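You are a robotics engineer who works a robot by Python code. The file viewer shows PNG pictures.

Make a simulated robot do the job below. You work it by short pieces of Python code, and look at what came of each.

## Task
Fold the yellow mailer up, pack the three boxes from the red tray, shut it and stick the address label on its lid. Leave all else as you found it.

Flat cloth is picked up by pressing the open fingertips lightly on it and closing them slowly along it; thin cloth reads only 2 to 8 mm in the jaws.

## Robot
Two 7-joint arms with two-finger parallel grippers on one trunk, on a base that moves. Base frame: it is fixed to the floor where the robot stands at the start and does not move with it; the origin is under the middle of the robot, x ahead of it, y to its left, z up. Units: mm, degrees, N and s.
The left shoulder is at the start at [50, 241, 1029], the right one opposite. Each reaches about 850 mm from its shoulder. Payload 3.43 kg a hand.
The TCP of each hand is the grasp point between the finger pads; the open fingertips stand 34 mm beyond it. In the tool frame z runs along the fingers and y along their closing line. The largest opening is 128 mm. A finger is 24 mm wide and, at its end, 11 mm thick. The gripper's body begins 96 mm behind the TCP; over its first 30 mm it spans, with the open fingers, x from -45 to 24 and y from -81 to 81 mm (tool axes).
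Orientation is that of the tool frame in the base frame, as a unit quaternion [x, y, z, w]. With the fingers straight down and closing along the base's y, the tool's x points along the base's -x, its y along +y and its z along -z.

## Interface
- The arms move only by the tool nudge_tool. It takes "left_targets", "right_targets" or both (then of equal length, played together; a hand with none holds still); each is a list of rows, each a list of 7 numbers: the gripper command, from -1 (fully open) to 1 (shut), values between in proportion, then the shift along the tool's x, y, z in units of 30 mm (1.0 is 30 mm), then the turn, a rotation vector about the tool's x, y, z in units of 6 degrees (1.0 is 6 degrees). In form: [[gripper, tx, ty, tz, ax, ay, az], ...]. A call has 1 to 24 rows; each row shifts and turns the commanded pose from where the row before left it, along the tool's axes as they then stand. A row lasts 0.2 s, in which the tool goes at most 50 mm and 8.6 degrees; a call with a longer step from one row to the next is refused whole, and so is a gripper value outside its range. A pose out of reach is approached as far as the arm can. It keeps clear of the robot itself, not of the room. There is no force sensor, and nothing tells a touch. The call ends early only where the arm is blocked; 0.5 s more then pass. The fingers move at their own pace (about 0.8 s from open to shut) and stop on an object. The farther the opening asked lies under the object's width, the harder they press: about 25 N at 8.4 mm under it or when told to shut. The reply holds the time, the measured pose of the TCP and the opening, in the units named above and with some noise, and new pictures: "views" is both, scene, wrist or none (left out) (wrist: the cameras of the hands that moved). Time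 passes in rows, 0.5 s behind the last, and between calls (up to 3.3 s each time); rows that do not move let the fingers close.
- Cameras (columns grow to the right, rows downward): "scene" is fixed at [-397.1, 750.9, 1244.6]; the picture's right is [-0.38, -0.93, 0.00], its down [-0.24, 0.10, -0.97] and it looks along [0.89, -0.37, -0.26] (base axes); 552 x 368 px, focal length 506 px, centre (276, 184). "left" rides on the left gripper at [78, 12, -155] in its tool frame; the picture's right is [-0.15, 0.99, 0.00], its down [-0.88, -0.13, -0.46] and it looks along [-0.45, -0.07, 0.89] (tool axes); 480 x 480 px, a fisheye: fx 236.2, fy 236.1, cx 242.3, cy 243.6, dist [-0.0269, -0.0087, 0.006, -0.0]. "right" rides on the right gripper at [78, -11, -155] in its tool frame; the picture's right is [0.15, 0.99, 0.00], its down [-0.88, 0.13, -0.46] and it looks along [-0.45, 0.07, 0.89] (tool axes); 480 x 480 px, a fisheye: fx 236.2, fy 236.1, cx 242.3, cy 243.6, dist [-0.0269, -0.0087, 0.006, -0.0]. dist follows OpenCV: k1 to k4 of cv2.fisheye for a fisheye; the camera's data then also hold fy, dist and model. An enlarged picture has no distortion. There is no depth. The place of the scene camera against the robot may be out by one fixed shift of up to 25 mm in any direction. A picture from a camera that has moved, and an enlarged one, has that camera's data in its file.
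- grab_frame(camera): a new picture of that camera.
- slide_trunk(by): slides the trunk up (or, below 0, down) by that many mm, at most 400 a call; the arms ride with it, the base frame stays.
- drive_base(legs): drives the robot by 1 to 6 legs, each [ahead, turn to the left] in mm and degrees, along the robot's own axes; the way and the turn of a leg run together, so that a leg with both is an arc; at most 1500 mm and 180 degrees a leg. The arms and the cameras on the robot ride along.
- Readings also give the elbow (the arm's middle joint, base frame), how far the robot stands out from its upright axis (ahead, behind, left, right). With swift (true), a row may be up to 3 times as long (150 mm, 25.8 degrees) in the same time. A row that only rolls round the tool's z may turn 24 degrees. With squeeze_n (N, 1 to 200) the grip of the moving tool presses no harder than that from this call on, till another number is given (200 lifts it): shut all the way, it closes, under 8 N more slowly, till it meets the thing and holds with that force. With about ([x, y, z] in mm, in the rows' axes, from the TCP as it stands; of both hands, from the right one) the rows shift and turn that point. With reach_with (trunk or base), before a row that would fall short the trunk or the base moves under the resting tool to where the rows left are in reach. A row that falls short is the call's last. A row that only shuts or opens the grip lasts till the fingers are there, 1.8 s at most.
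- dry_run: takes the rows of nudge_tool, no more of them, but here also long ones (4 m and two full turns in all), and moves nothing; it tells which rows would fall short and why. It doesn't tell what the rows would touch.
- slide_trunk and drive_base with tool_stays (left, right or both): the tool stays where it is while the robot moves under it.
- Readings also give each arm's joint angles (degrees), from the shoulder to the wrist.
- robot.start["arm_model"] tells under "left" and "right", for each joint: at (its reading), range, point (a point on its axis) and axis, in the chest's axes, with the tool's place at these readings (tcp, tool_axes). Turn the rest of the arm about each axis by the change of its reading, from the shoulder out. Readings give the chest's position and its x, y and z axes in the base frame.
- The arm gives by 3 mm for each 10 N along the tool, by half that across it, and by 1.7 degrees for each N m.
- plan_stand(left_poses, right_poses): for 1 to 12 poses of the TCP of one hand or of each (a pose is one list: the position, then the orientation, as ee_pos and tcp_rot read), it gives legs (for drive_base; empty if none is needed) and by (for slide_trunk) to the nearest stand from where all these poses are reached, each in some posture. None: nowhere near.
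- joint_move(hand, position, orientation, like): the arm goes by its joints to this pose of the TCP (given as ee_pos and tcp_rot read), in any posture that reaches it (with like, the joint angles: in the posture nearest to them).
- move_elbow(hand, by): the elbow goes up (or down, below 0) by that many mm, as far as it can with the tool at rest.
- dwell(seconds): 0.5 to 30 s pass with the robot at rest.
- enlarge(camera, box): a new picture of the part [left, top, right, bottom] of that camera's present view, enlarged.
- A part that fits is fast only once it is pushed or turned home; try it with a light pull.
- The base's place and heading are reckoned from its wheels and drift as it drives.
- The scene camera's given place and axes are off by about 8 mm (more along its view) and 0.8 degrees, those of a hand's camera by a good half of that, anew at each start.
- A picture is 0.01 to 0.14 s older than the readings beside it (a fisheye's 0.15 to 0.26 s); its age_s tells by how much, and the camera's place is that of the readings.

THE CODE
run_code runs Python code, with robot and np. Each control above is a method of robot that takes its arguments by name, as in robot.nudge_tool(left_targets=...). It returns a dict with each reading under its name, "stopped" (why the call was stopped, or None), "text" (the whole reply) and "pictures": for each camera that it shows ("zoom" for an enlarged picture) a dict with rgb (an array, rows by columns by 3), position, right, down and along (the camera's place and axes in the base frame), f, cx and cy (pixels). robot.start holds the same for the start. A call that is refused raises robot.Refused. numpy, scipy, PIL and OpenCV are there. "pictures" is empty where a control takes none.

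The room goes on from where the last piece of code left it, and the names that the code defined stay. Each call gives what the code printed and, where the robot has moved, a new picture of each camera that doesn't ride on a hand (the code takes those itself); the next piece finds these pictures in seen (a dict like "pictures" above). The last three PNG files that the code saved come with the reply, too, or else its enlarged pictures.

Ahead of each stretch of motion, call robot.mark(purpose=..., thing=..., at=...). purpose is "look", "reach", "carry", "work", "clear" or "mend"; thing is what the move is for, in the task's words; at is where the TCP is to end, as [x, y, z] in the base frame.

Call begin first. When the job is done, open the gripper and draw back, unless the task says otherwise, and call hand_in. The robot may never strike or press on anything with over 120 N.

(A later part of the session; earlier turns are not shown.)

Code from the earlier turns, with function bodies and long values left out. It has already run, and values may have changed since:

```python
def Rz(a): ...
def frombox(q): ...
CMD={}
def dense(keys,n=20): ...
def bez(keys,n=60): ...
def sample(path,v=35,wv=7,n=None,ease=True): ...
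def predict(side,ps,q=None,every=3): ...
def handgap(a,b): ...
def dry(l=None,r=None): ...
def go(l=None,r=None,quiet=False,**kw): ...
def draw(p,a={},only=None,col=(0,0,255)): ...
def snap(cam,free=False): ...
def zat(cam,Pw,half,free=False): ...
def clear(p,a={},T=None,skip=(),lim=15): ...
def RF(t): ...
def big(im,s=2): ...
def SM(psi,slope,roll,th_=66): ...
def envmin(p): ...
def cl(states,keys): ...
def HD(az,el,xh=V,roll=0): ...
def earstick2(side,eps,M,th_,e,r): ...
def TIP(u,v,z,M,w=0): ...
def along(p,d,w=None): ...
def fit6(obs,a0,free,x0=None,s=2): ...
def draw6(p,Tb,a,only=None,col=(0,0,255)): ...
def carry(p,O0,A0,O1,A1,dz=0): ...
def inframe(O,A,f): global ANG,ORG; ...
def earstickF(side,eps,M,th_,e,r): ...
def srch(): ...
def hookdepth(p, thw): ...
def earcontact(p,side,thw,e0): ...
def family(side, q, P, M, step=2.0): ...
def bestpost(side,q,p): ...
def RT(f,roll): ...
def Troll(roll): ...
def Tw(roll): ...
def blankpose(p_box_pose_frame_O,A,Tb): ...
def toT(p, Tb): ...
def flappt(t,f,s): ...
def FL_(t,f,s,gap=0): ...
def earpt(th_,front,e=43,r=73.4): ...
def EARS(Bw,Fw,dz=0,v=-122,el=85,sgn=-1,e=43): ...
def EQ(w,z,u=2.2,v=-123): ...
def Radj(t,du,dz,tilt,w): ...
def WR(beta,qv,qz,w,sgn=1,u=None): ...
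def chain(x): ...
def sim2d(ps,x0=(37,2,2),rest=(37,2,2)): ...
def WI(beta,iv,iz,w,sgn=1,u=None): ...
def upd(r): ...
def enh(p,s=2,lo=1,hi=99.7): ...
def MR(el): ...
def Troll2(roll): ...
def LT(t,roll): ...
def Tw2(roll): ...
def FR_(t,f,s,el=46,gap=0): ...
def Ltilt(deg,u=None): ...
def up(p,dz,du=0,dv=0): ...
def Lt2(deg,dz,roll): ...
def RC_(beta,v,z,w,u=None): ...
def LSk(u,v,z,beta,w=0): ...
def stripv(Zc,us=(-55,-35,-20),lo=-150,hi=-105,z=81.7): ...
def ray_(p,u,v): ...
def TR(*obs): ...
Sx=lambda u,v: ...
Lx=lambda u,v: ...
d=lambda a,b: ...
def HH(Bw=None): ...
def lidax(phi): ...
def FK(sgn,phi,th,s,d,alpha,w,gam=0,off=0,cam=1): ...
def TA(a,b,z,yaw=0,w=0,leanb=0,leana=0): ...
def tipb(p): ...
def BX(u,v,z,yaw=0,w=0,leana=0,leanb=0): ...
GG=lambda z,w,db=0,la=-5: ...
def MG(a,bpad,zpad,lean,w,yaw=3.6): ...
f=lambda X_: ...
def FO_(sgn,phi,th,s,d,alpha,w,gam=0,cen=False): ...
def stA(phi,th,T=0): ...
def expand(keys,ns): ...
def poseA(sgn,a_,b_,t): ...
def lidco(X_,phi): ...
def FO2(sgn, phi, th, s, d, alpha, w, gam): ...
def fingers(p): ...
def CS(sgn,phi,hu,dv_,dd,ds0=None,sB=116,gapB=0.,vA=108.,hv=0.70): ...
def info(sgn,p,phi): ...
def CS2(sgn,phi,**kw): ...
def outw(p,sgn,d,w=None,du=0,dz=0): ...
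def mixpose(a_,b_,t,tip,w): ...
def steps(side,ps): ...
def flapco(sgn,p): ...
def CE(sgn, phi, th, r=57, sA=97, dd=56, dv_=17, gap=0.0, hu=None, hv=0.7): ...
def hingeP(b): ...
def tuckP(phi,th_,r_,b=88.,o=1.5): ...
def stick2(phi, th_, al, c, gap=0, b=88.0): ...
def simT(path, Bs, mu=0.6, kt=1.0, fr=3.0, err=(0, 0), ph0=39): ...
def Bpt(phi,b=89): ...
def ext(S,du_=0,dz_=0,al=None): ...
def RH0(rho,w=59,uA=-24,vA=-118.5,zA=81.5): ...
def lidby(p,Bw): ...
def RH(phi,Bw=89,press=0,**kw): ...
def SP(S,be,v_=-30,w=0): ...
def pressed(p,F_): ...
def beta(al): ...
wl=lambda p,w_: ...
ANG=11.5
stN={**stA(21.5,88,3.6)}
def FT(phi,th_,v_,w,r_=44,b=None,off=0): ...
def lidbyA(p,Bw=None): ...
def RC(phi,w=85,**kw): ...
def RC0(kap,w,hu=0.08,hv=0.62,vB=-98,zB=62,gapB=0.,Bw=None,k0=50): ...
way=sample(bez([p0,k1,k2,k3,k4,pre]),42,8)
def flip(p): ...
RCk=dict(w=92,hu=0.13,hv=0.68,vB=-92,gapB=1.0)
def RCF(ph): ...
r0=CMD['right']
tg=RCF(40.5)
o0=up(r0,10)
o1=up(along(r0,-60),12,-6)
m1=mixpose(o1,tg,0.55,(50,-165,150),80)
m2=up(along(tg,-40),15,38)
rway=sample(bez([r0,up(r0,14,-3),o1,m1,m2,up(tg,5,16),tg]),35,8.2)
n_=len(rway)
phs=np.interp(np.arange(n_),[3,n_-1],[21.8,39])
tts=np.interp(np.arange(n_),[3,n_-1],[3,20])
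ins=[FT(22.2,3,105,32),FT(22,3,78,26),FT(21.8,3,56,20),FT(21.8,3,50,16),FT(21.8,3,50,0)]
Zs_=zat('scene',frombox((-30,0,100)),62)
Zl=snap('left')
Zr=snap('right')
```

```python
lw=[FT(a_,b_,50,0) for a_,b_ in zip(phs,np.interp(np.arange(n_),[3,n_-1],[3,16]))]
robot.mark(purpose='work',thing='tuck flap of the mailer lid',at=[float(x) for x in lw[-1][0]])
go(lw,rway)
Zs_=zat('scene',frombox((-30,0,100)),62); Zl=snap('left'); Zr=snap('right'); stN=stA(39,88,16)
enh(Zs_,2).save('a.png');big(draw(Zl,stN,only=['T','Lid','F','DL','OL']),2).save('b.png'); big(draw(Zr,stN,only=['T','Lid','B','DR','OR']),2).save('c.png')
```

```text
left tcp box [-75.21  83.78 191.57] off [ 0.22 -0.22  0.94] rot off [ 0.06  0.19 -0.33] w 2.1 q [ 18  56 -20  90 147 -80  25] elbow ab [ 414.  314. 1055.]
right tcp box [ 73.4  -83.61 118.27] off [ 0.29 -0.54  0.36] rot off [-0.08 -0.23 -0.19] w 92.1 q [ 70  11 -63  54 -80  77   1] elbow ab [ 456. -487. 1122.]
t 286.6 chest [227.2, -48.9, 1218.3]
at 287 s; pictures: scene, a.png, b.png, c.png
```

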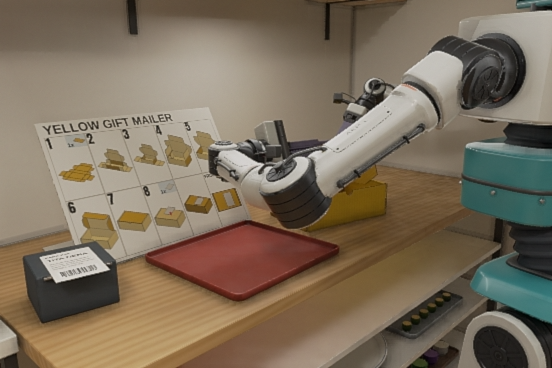

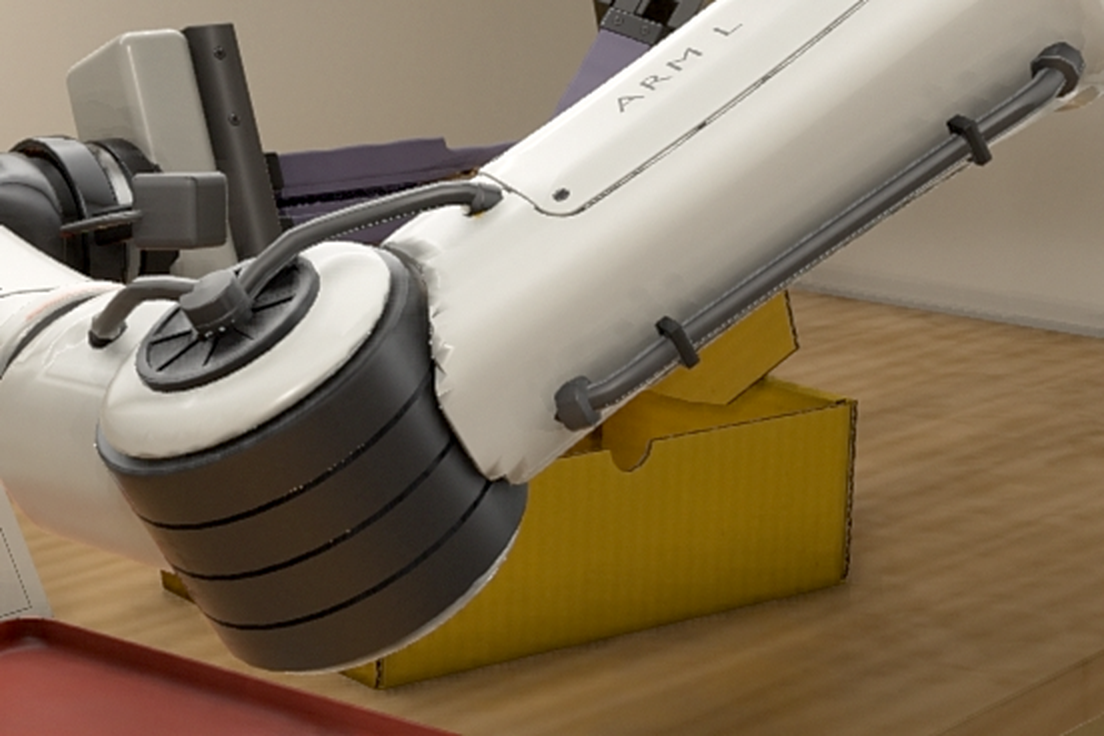

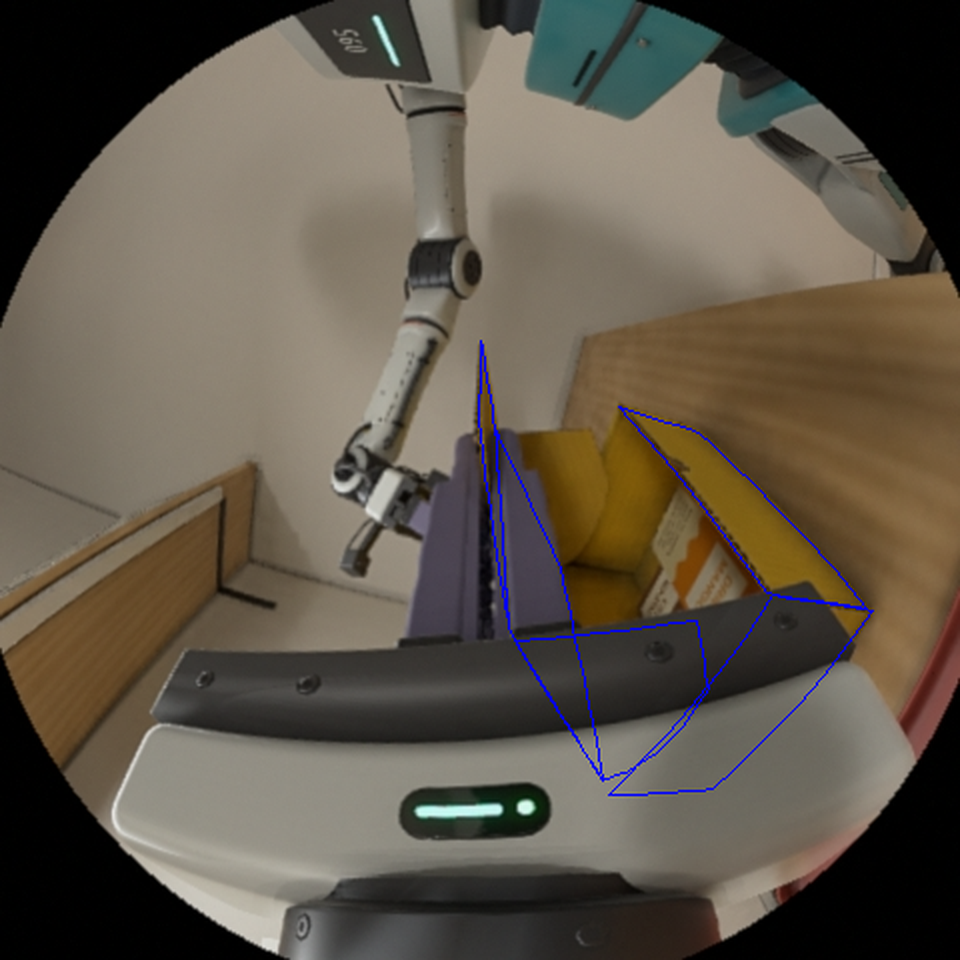

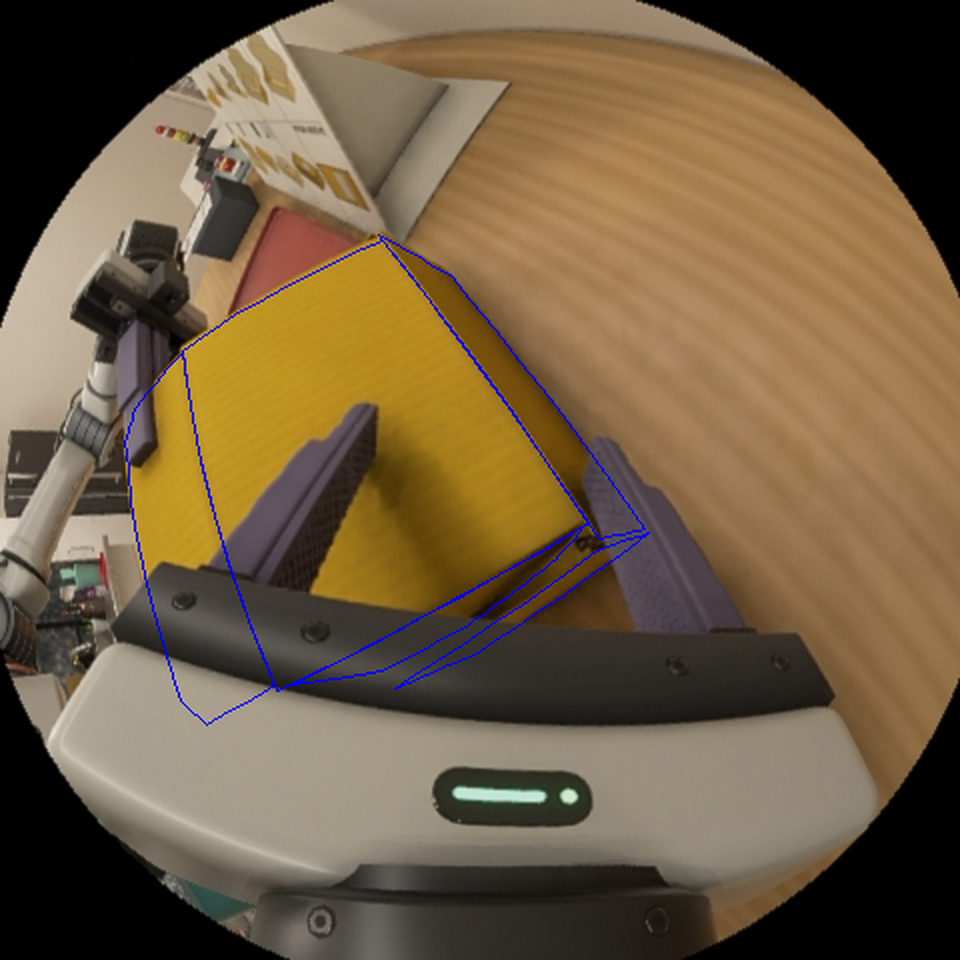

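```python
roll=[FT(39.3,t_,50,0) for t_ in np.linspace(16,85,10)[1:]]
print(steps('left',roll),[round(min(envmin(p).values())) for p in roll]); predict('left',roll,every=4)
robot.mark(purpose='work',thing='tuck flap of the mailer lid',at=[float(x) for x in roll[-1][0]])
go(roll,None)
Zs_=zat('scene',frombox((-30,0,100)),62); Zl=snap('left'); Zr=snap('right'); stN=stA(39.3,88,85)
enh(Zs_,2).save('a.png');big(draw(Zl,stN,only=['T','Lid','F','DL','OL']),2).save('b.png'); big(draw(Zr,stN,only=['T','Lid','B','DR','OR']),2).save('c.png')
```

```text
(np.float64(5.8831860133225415), np.float64(7.6666666666666785)) [81, 76, 72, 64, 58, 53, 49, 44, 33]
left 0 [ 17  55 -18  90 146 -81  17] err 0 elbow ab [ 410.  311. 1048.] wrist [ 693.  209. 1045.]
left 4 [ 14  49 -13  87 140 -85 -12] err 0 elbow ab [ 404.  292. 1021.] wrist [ 693.  209. 1022.]
left 8 [ 15  42  -9  82 133 -90 -42] err 0 elbow ab [410. 265. 999.] wrist [ 705.  206. 1002.]
left tcp box [-65.15  84.08 142.17] off [ 0.01  0.08 -0.39] rot off [ 0.24 -0.68 -0.1 ] w 2.1 q [ 16  41  -9  82 132 -90 -43] elbow ab [411. 263. 997.]
right tcp box [ 73.07 -83.24 118.47] off [-0.04 -0.17  0.56] rot off [ 0.11 -0.08 -0.15] w 92.1 q [ 70  11 -63  55 -80  77   1] elbow ab [ 456. -487. 1122.]
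t 288.9 chest [227.1, -48.8, 1218.1]
at 289 s; pictures: scene, a.png, b.png, c.png
```

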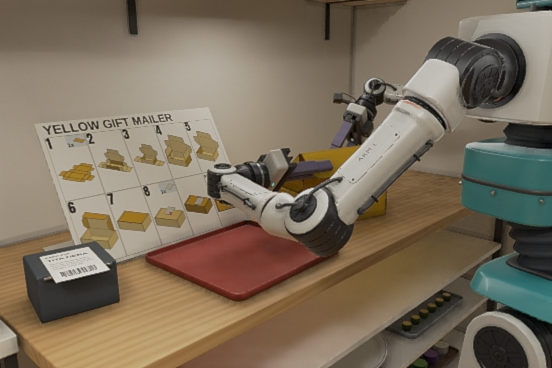

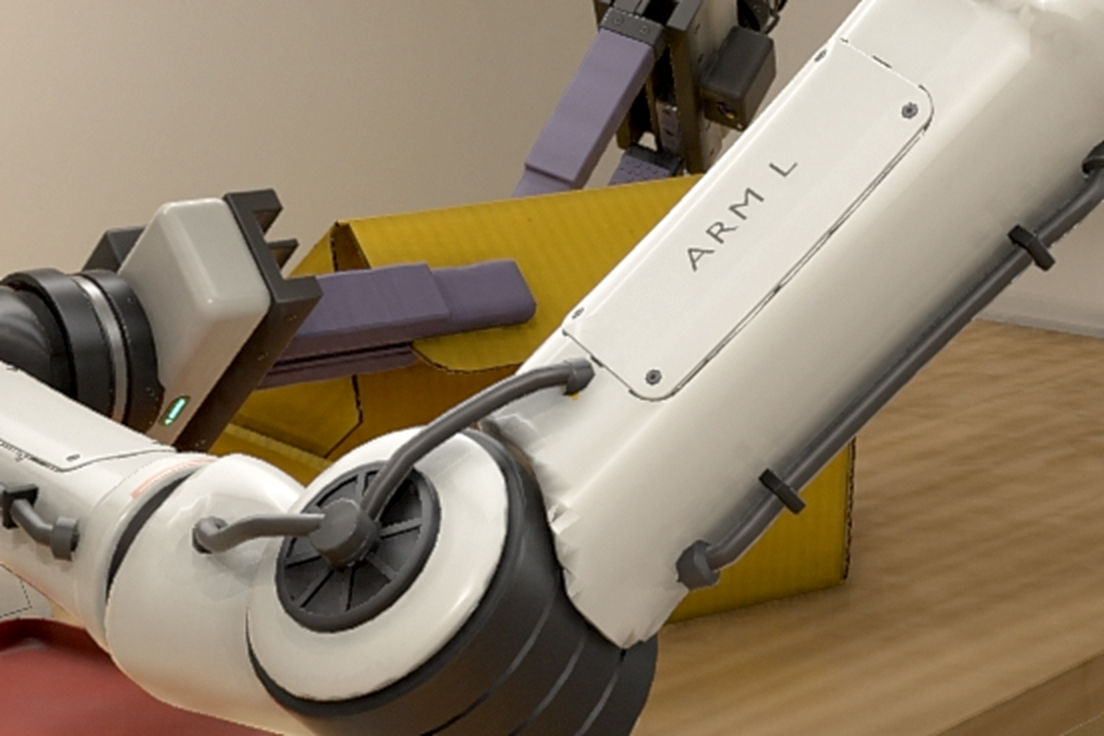

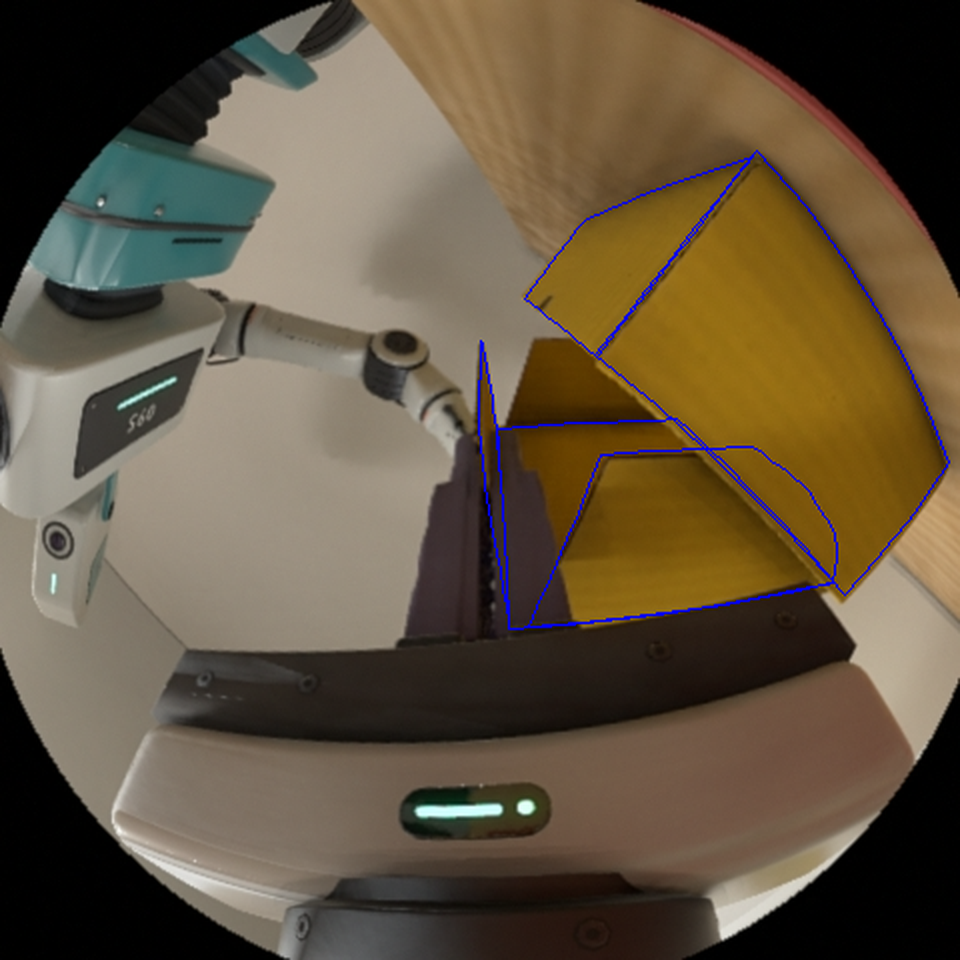

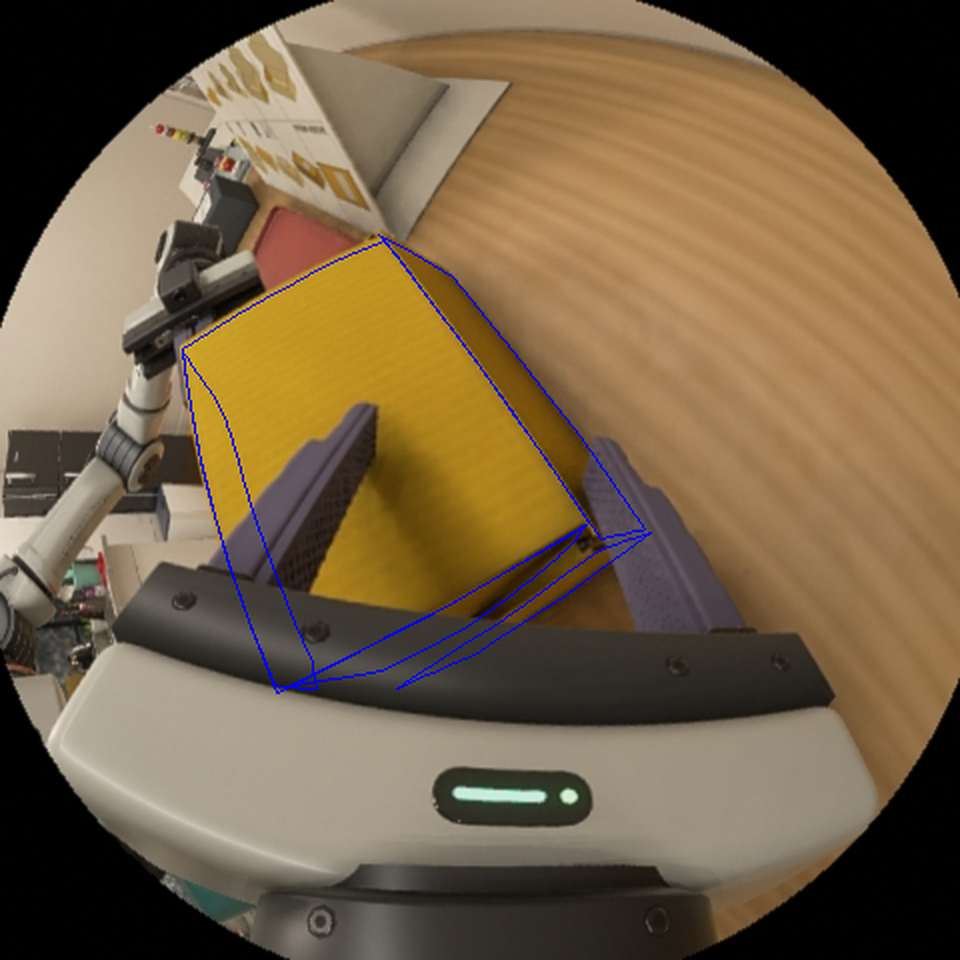

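```python
def beta(al): return np.interp(al,[0,32],[14,28])
rel_=[FT(39.5,77,50,2),FT(39.7,69,50,7),FT(40,61,52,14),FT(40,54,62,22),FT(40,50,88,28),FT(40,48,122,30)]
stN=stA(40.5,88,45)
st_=SP(stick2(40.3,45,32,22,12,86.5),beta(32),-72); pA=rel_[-1]
k1=outw(pA,1,30,du=-8); k2=mixpose(pA,st_,0.2,(-170,140,165),10); k3=mixpose(pA,st_,0.7,(-165,0,165),0); k4=up(st_,2,-15,15)
way=sample(bez([pA,k1,k2,k3,k4,st_]),45,8.2)
print(len(way),steps('left',rel_+way))
for p in way: print(tipb(p),round(p[2]),clear(p,stN,lim=16),round(handgap(p,CMD['right'])),{k:round(v_) for k,v_ in envmin(p).items() if v_<60})
K1=np.array([(40.3,45,32,22,0,86.5),(40.3,60,26,21,0,86.5),(40.3,75,19,19,0,86.5),(40.3,92,10,17,0,86.5),(40.3,104,3,16,0,86.5),(40.3,113,-2,15,0,86.5)])
fold=[SP(stick2(*k_),beta(k_[2]),-72) for k_ in K1]
predict('left',rel_+way+sample(dense(fold),20,6),every=3)
print([round(handgap(p,CMD['right'])) for p in fold])
dry(rel_+way,None)
```

```text
11 (np.float64(34.034669350267805), np.float64(8.299999999999995))
[-93.6 132.6 168.6] 27 [] 199 {}
[-116.1  121.3  167.1] 21 [] 206 {}
[-130.5  102.6  166. ] 16 [] 204 {}
[-140.4   81.1  165.3] 12 [] 196 {}
[-147.1   58.2  164.9] 9 [] 189 {}
[-151.2   34.5  165.1] 6 [] 182 {}
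[-152.9   10.3  165.6] 4 [] 177 {}
[-152.2  -14.4  166.7] 2 [] 149 {}
[-148.7  -39.8  168.2] 1 [] 110 {}
[-142.4  -60.5  169.5] 0 [] 81 {}
[-135.3  -72.   169.4] 0 ['T/f- 13'] 66 {}
left 0 [ 15  43  -9  83 134 -89 -34] err 0 elbow ab [ 407.  271. 1002.] wrist [ 701.  207. 1007.]
left 3 [ 14  49 -12  86 140 -87 -11] err 0 elbow ab [ 405.  293. 1023.] wrist [ 697.  220. 1024.]
left 6 [ 13  56 -10  79 144 -96  -7] err 0 elbow ab [ 400.  321. 1054.] wrist [ 699.  292. 1040.]
left 9 [ 13  68 -14 102 137 -85  14] err 0 elbow ab [ 394.  352. 1106.] wrist [ 666.  226. 1123.]
left 12 [ 41  57 -32 110 120 -92  49] err 0 elbow ab [ 467.  303. 1095.] wrist [ 667.  101. 1191.]
left 15 [  66   38  -55  100  115 -100   72] err 0 elbow ab [ 556.  203. 1123.] wrist [ 689.  -45. 1229.]
left 18 [ 69  34 -61  98 107 -98  69] err 0 elbow ab [ 566.  184. 1131.] wrist [ 684.  -77. 1221.]
left 21 [ 70  34 -65 105  93 -94  69] err 0 elbow ab [ 569.  181. 1136.] wrist [ 644.  -98. 1219.]
left 24 [ 71  33 -68 110  81 -91  71] err 0 elbow ab [ 571.  179. 1139.] wrist [ 616. -109. 1215.]
[56, 50, 43, 38, 37, 37]
dry: 17 rows; every row is in reach | hand gap 66
at 289 s; pictures: scene
```

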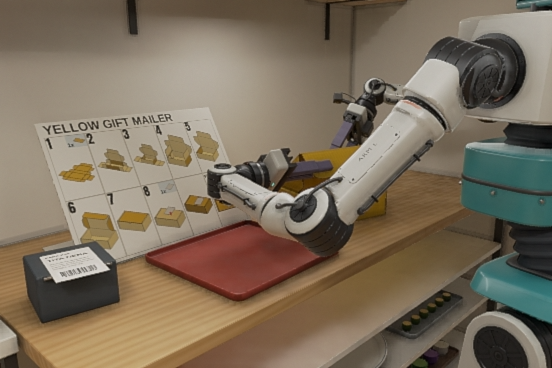

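```python
robot.mark(purpose='clear',thing='tuck flap of the mailer lid',at=[float(x) for x in rel_[-1][0]])
go(rel_,None)
Zs_=zat('scene',frombox((-30,0,100)),62); Zl=snap('left'); Zr=snap('right')
enh(Zs_,2).save('a.png');big(draw(Zl,stN,only=['T','Lid','F','DL','OL']),2).save('b.png'); big(draw(Zr,stN,only=['T','Lid','B','DR','OR']),2).save('c.png')
```

```text
left tcp box [-75.29 153.59 168.47] off [ 1.54 -2.41 -0.86] rot off [ 0.23 -0.26 -0.01] w 32.9 q [ 17  53 -11  76 143 -95  -8] elbow ab [ 410.  305. 1038.]
right tcp box [ 72.19 -81.53 120.07] off [-0.92  1.54  2.16] rot off [ 0.24  0.08 -0.16] w 91.6 q [ 70  11 -62  54 -80  77   2] elbow ab [ 456. -487. 1122.]
t 290.9 chest [226.5, -48.6, 1217.9]
at 291 s; pictures: scene, a.png, b.png, c.png
```

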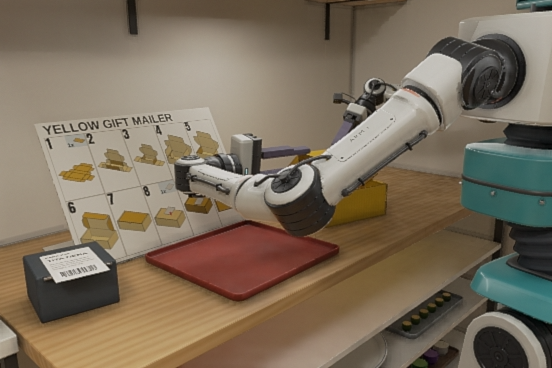

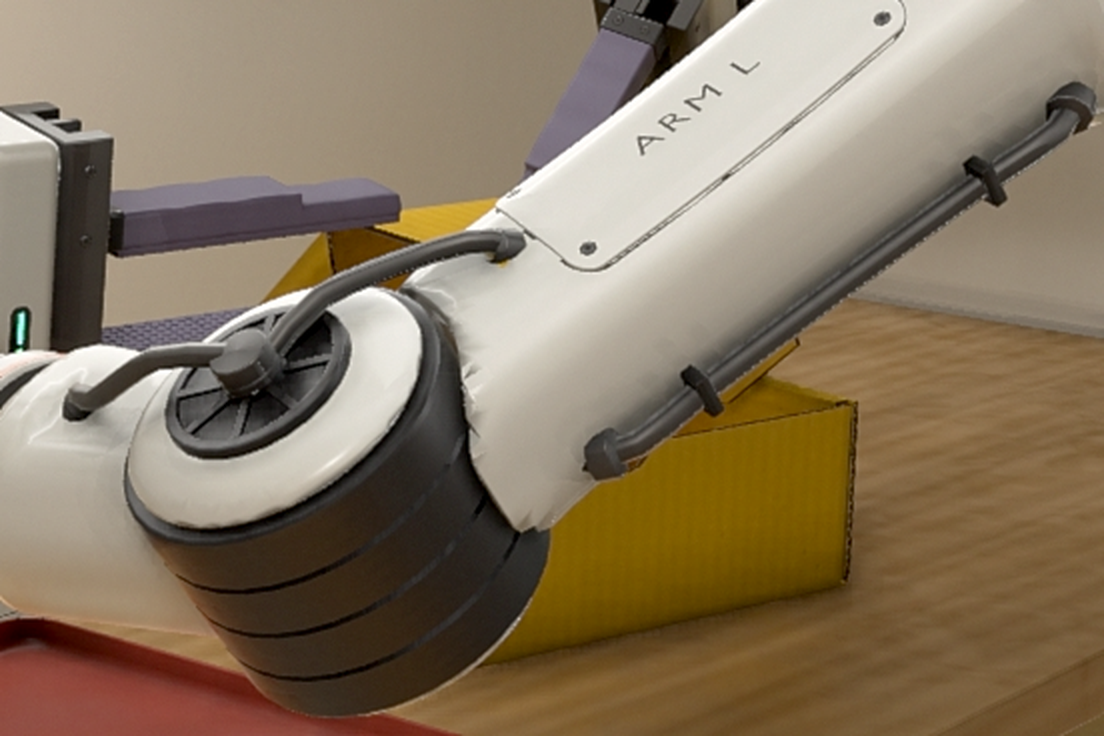

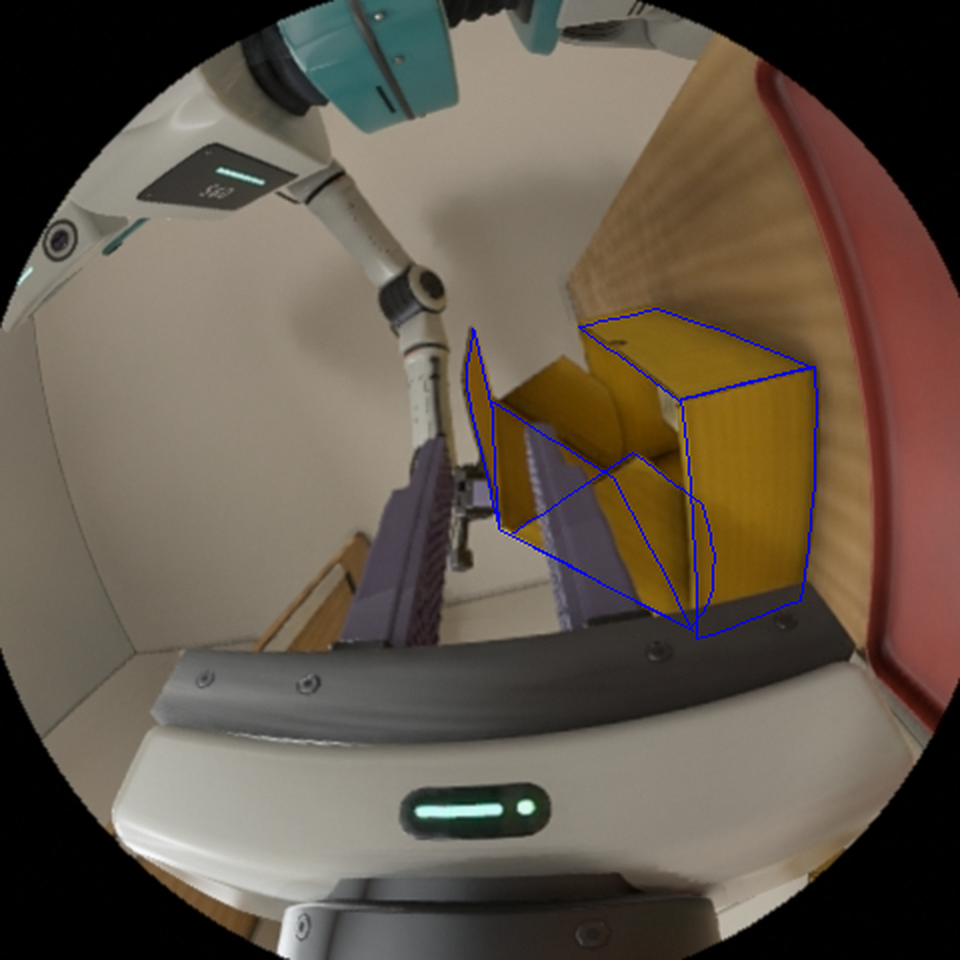

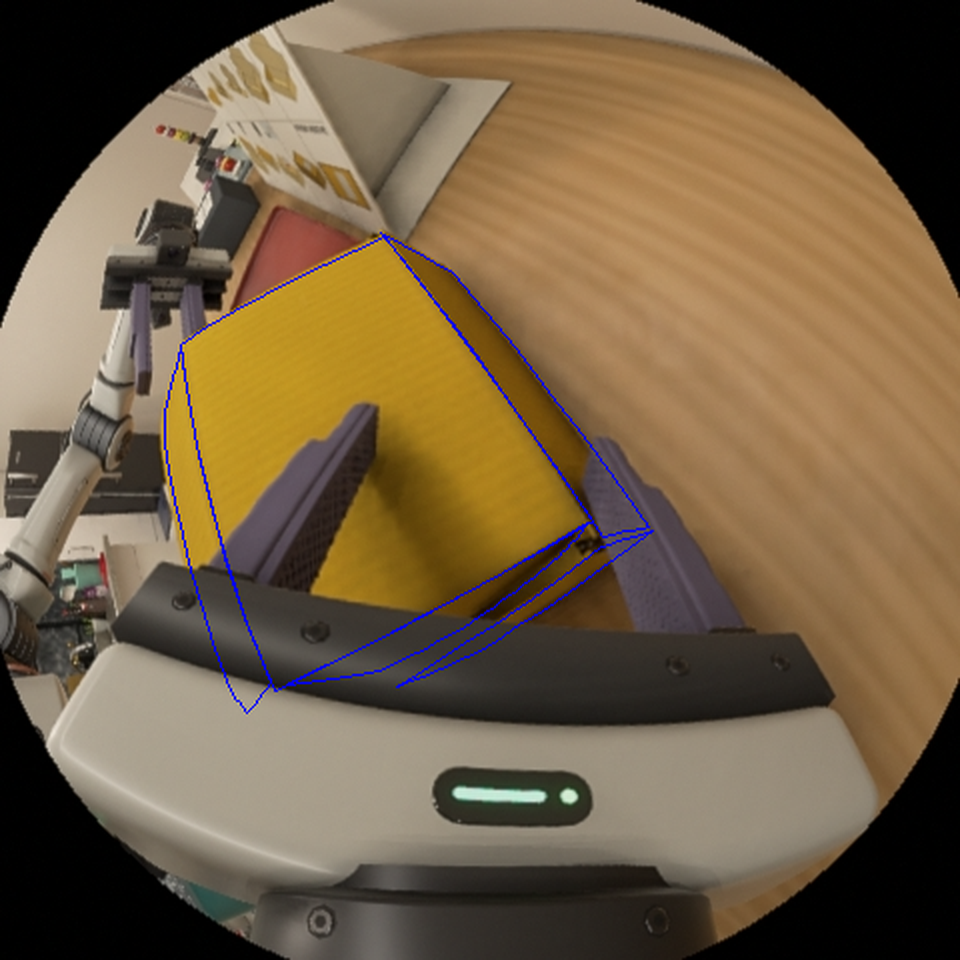

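```python
def foldp(ths_): 
    KK_=[tuple(np.interp(t_,K1[:,1],K1[:,i]) for i in range(6)) for t_ in ths_]
    return [SP(stick2(*k_),beta(k_[2]),-72) for k_ in KK_]
fold=foldp([46,54,63,72,80])
print(steps('left',way+fold))
robot.mark(purpose='work',thing='tuck flap of the mailer lid',at=[float(x) for x in fold[-1][0]])
go(way+fold,None)
Zs_=zat('scene',frombox((-30,0,100)),62); Zl=snap('left'); Zr=snap('right'); stN=stA(40.3,88,80)
big(draw(Zs_,stN,only=['T','Lid','F','DL','OL']),2).save('a.png');big(draw(Zl,stN,only=['T','Lid','F','DL','OL']),2).save('b.png'); big(draw(Zr,stN,only=['T','Lid','B','DR','OR']),2).save('c.png')
```

```text
(np.float64(29.107790338149442), np.float64(7.728349717094631))
left tcp box [-98.02 -60.47 148.07] off [-1.34 -0.74 -1.94] rot off [ 0.2   0.18 -0.24] w 0.0 q [ 66  33 -59 102  97 -99  69] elbow ab [ 564.  177. 1118.]
right tcp box [ 72.8  -83.08 119.97] off [-0.32 -0.01  2.06] rot off [ 0.22 -0.02 -0.25] w 91.7 q [ 70  11 -62  54 -80  77   1] elbow ab [ 458. -487. 1122.]
t 294.5 chest [226.7, -47.2, 1221.3]
at 295 s; pictures: scene, a.png, b.png, c.png
```

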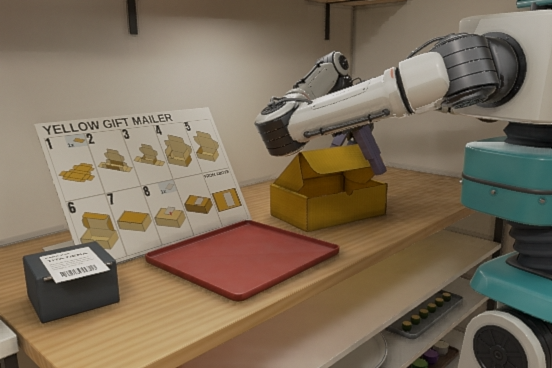

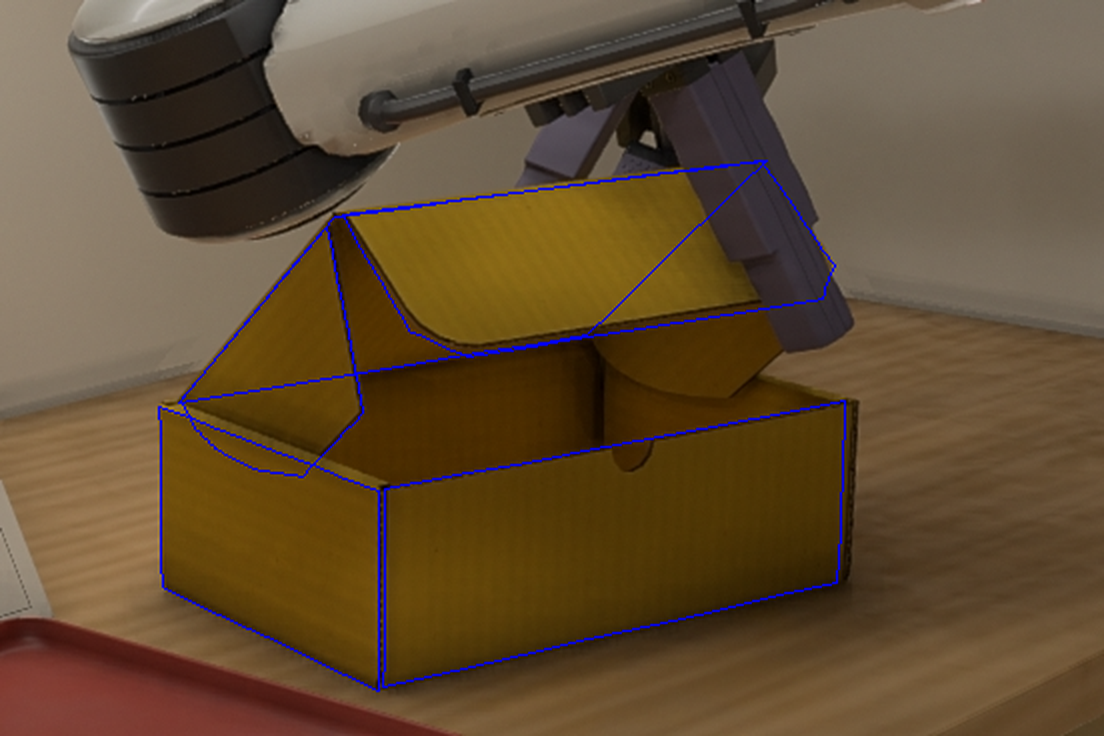

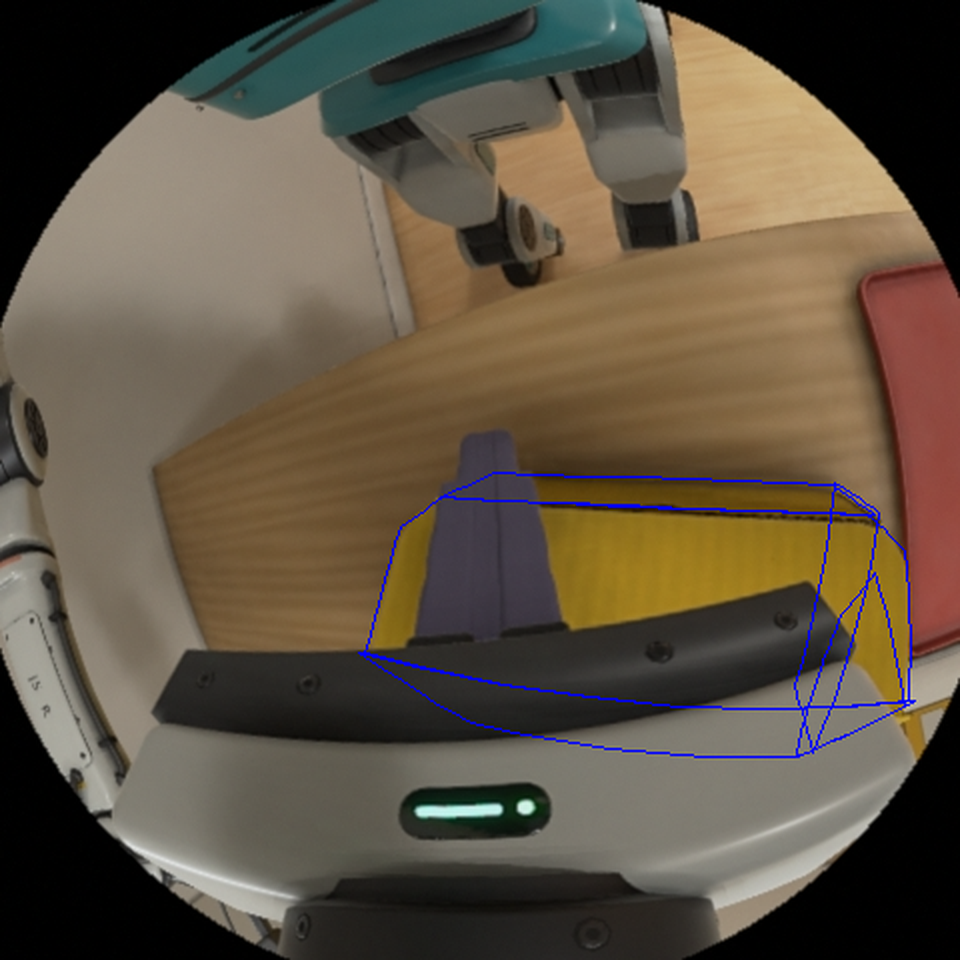

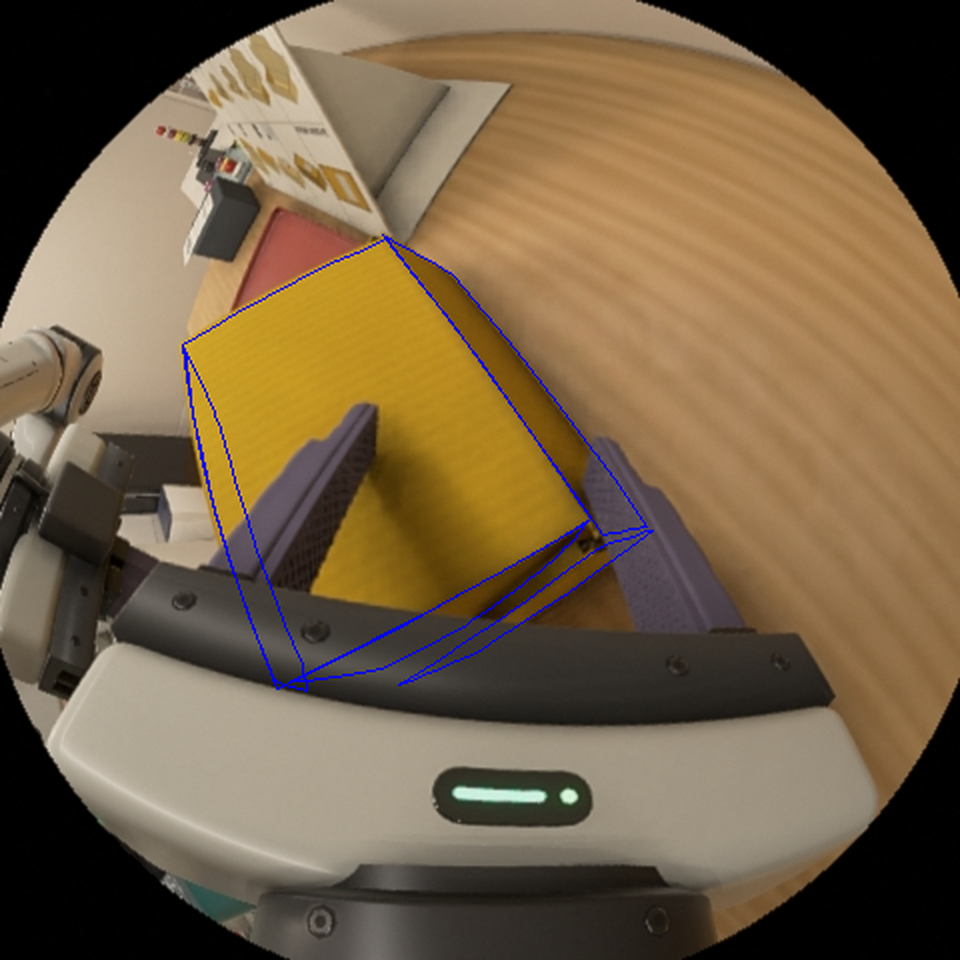

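```python
def SQ(u_,z_,al): return SP(np.array([u_,z_,al]),14,-72)
lw=foldp([88,96,103,109,113])+[SQ(-55.5,95.5,-3),SQ(-56,96.5,-5),SQ(-57.5,98,-7)]
rw=[CMD['right']]*5+[RCF(38),RCF(35),RCF(32)]
print([tipb(p) for p in lw],steps('left',lw),steps('right',rw),[round(handgap(a_,b_)) for a_,b_ in zip(lw,rw)])
robot.mark(purpose='work',thing='tuck flap of the mailer lid',at=[float(x) for x in lw[-1][0]])
go(lw,rw)
Zs_=zat('scene',frombox((-30,0,100)),62); Zl=snap('left'); Zr=snap('right'); stN=stA(32,88,112)
big(draw(Zs_,stN,only=['T','Lid']),2).save('a.png');enh(zat('left',frombox((-70,0,85)),110),2).save('b.png'); big(draw(Zr,stN,only=['T','Lid','B','DR','OR']),2).save('c.png')
```

```text
[array([-97.7, -72. , 111.6]), array([-88.9, -72. , 104.5]), array([-80.4, -72. ,  99.1]), array([-72.7, -72. ,  95.5]), array([-67.4, -72. ,  93.7]), array([-67.6, -72. ,  97.2]), array([-68.2, -72. ,  97.7]), array([-69.7, -72. ,  98.8])] (np.float64(9.118034322542924), np.float64(4.858118131396326)) (np.float64(2.5163928477437927), np.float64(2.0721989126656015)) [39, 38, 37, 37, 37, 37, 38, 42]
left tcp box [-73.86 -65.08 129.47] off [-0.15 -1.31 -2.1 ] rot off [ 0.36  0.12 -0.1 ] w 0.0 q [ 67  34 -65 116  75 -94  73] elbow ab [ 565.  181. 1124.]
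right tcp box [ 70.25 -81.03 120.67] off [2.77 0.11 6.11] rot off [ 1.11  0.19 -0.97] w 91.7 q [ 68  14 -63  63 -83  71   4] elbow ab [ 447. -509. 1118.]
t 296.5 chest [226.9, -47.4, 1221.3]
at 297 s; pictures: scene, a.png, b.png, c.png
```

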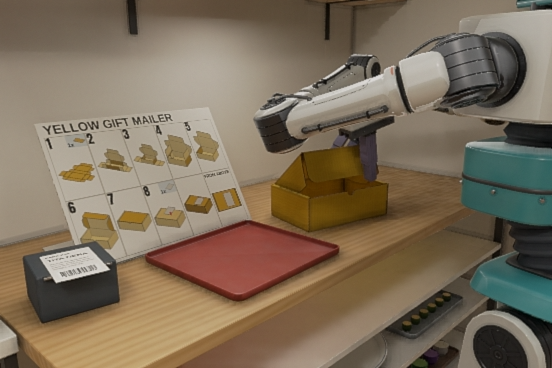

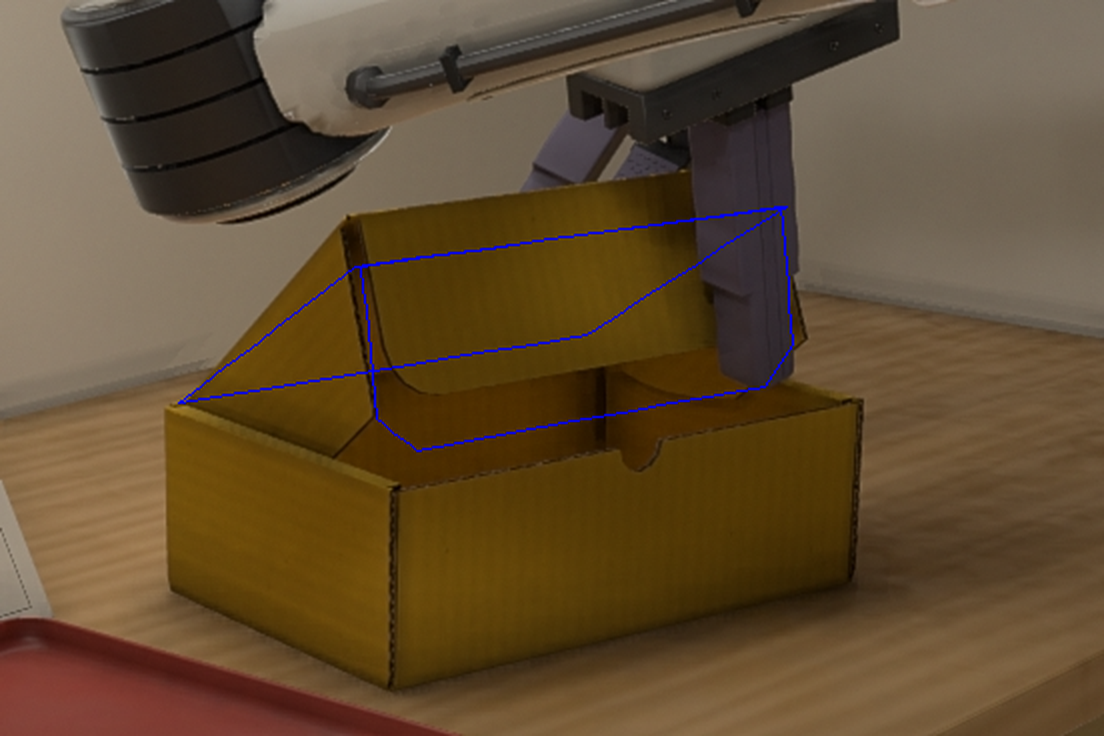

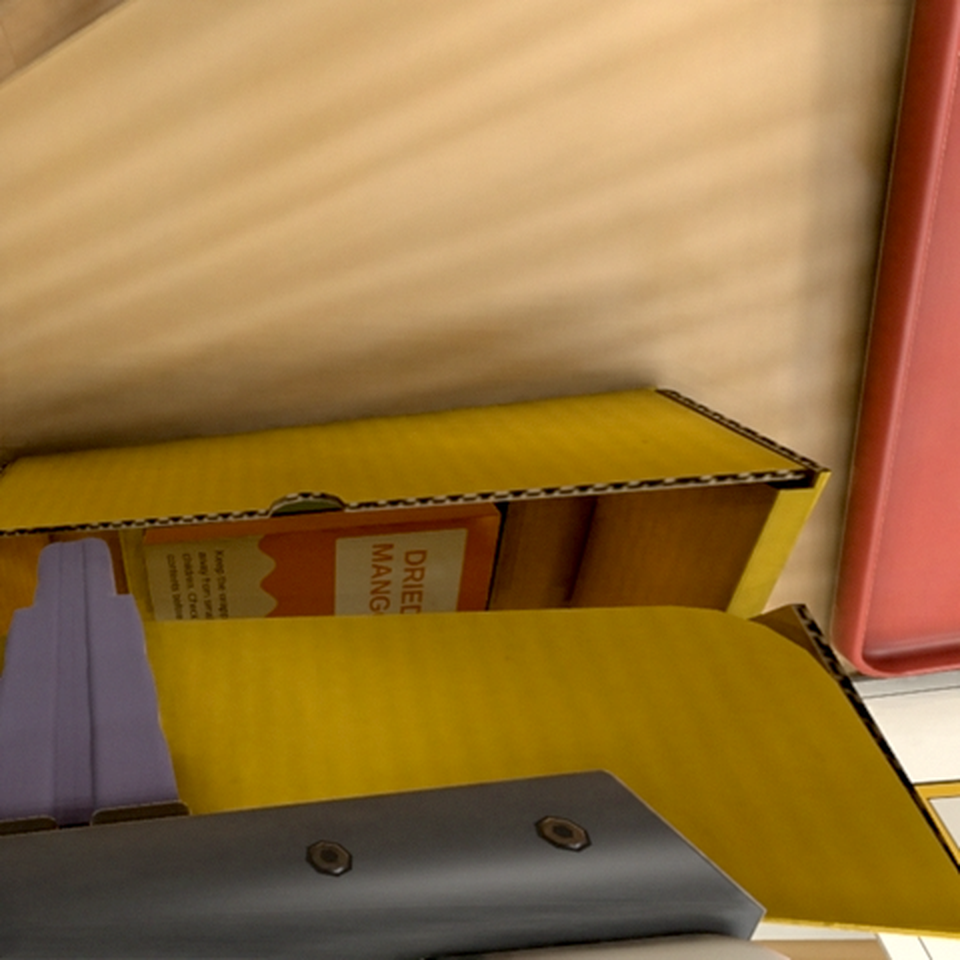

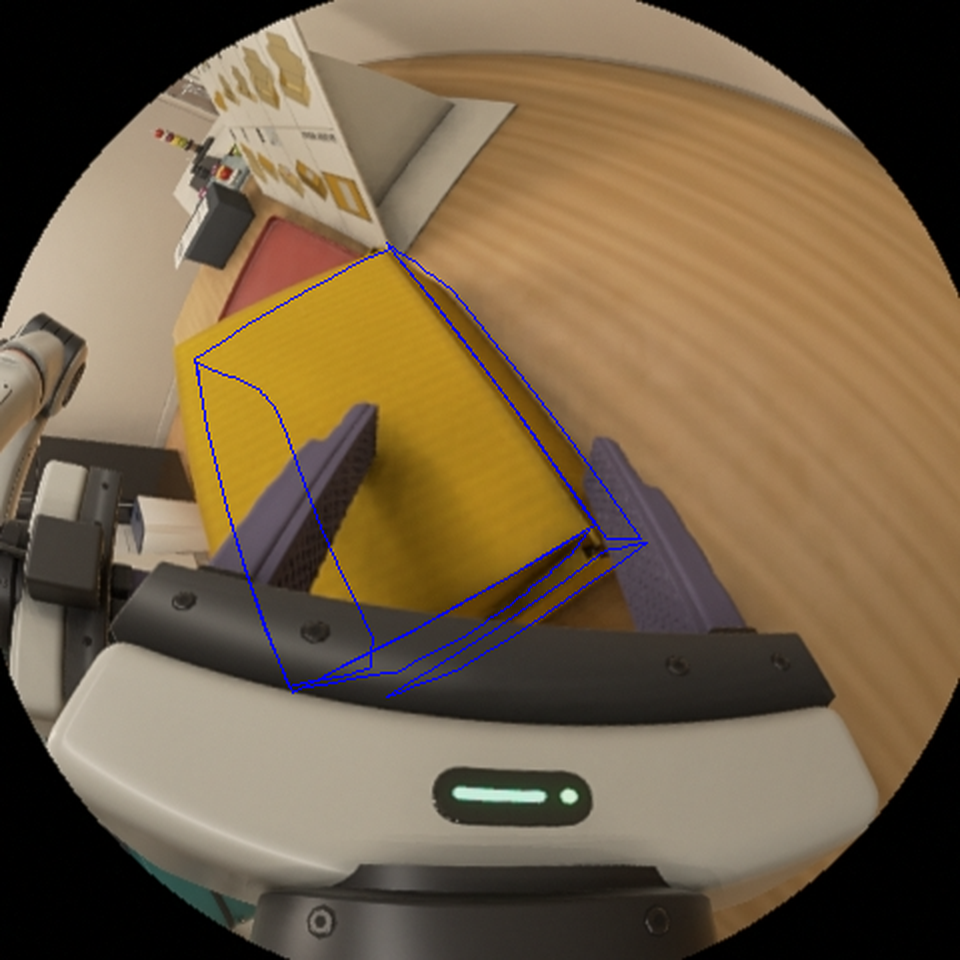

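```python
oS=[('Lid',2,Zs_,346,218),('DL',5,Zs_,377,415),('F',2,Zs_,396,489),('F',1,Zs_,855,401),('F',0,Zs_,848,581),('F',3,Zs_,393,686),('base',2,Zs_,171,588),('Lid',3,Zs_,187,403),('T',1,Zs_,805,338)]
Zz=zat('left',frombox((-70,0,85)),110)
oL=[('F',2,Zz,812,473),('F',3,Zz,660,390),('DL',5,Zz,803,607)]
oR=[('Lid',2,Zr,176,347),('Lid',3,Zr,383,253),('Lid',0,Zr,586,530)]
Tb,stb,xb=fit6(oS+oL+oR,stA(40,88,110),['B','Lid','T','F'])
print('phi',180-stb['B']-stb['Lid'])
big(draw6(Zs_,Tb,stb,only=['T','Lid','F','DL']),2).save('a.png');big(draw6(Zz,Tb,stb,only=['T','Lid','F','DL']),2).save('b.png')
for w_ in (92,110,126):
  for ph in (41,30,20):
    k_=dict(RCk); k_['w']=w_; p=RC(ph,**k_); print(w_,ph,lidbyA(p),np.round(-p[1][:,2]@Rz(ANG),2),clear(flip(p),stA(ph,88,110),lim=6),[round(handgap(SQ(-56,95,al),flip(p))) for al in (12,0)])
```

```text
x [672.3 185.6   0.7  11.5   0.7   0.6] ab [ 687. -120.    0.] {'F': 89.1, 'B': 87.1, 'Lid': 53.7, 'eFL': 90, 'eBL': 90, 'OL': 90, 'IL': 180, 'eFR': 90, 'eBR': 90, 'OR': 90, 'IR': 180, 'DL': 88, 'DR': 88, 'T': 108.2} 
 res [  0.9  -0.   -1.4  -0.   -0.2  -1.8   0.4   0.7  -1.    1.2  -0.5  -0.9  -0.4  -1.4  -0.1  -0.2  -0.6 -14.8   1.1   0.5  -2.7  -2.1   0.7  -4.2   1.2   0.3
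   2.2   0.1   1.9   0.9]
phi 39.2
92 41 (np.float64(41.0), 62, -39) [ 0.15 -0.68  0.72] ['B/f+ 2', 'Lid/f- 1'] [6, 35]
92 30 (np.float64(30.0), 62, -36) [ 0.06 -0.68  0.73] ['B/f+ 2', 'Lid/f- 2', 'DR/f+ 5'] [1, 24]
92 20 (np.float64(20.0), 60, -31) [ 0.01 -0.68  0.73] ['B/f+ 1', 'Lid/f+ 1', 'eBR/f+thick 5', 'DR/f+ 3'] [6, 21]
110 41 (np.float64(41.0), 76, -29) [ 0.13 -0.68  0.72] ['B/f+ 2', 'Lid/f- 2', 'DR/f+ 6'] [9, 25]
110 30 (np.float64(30.0), 76, -25) [ 0.04 -0.68  0.73] ['B/f+ 2', 'Lid/f- 2', 'DR/f+ 4'] [7, 15]
110 20 (np.float64(20.0), 74, -18) [-0.02 -0.68  0.73] ['B/f+ 0', 'Lid/f+thick 1', 'eBR/f+thick 5', 'DR/f+thick 3'] [7, 10]
126 41 (np.float64(41.0), 89, -19) [ 0.12 -0.68  0.72] ['B/f+ 2', 'Lid/f- 0', 'DR/f+ 6'] [6, 16]
126 30 (np.float64(30.0), 88, -14) [ 0.03 -0.68  0.73] ['B/f+ 2', 'Lid/f- 1', 'eBR/f+ 6', 'DR/f+ 4'] [3, 11]
126 20 (np.float64(20.0), 86, -7) [-0.03 -0.68  0.73] ['B/f+thick 0', 'Lid/f+thick 0', 'eBR/f+thick 5', 'DR/f+thick 2'] [5, 3]
at 297 s; pictures: a.png, b.png
```

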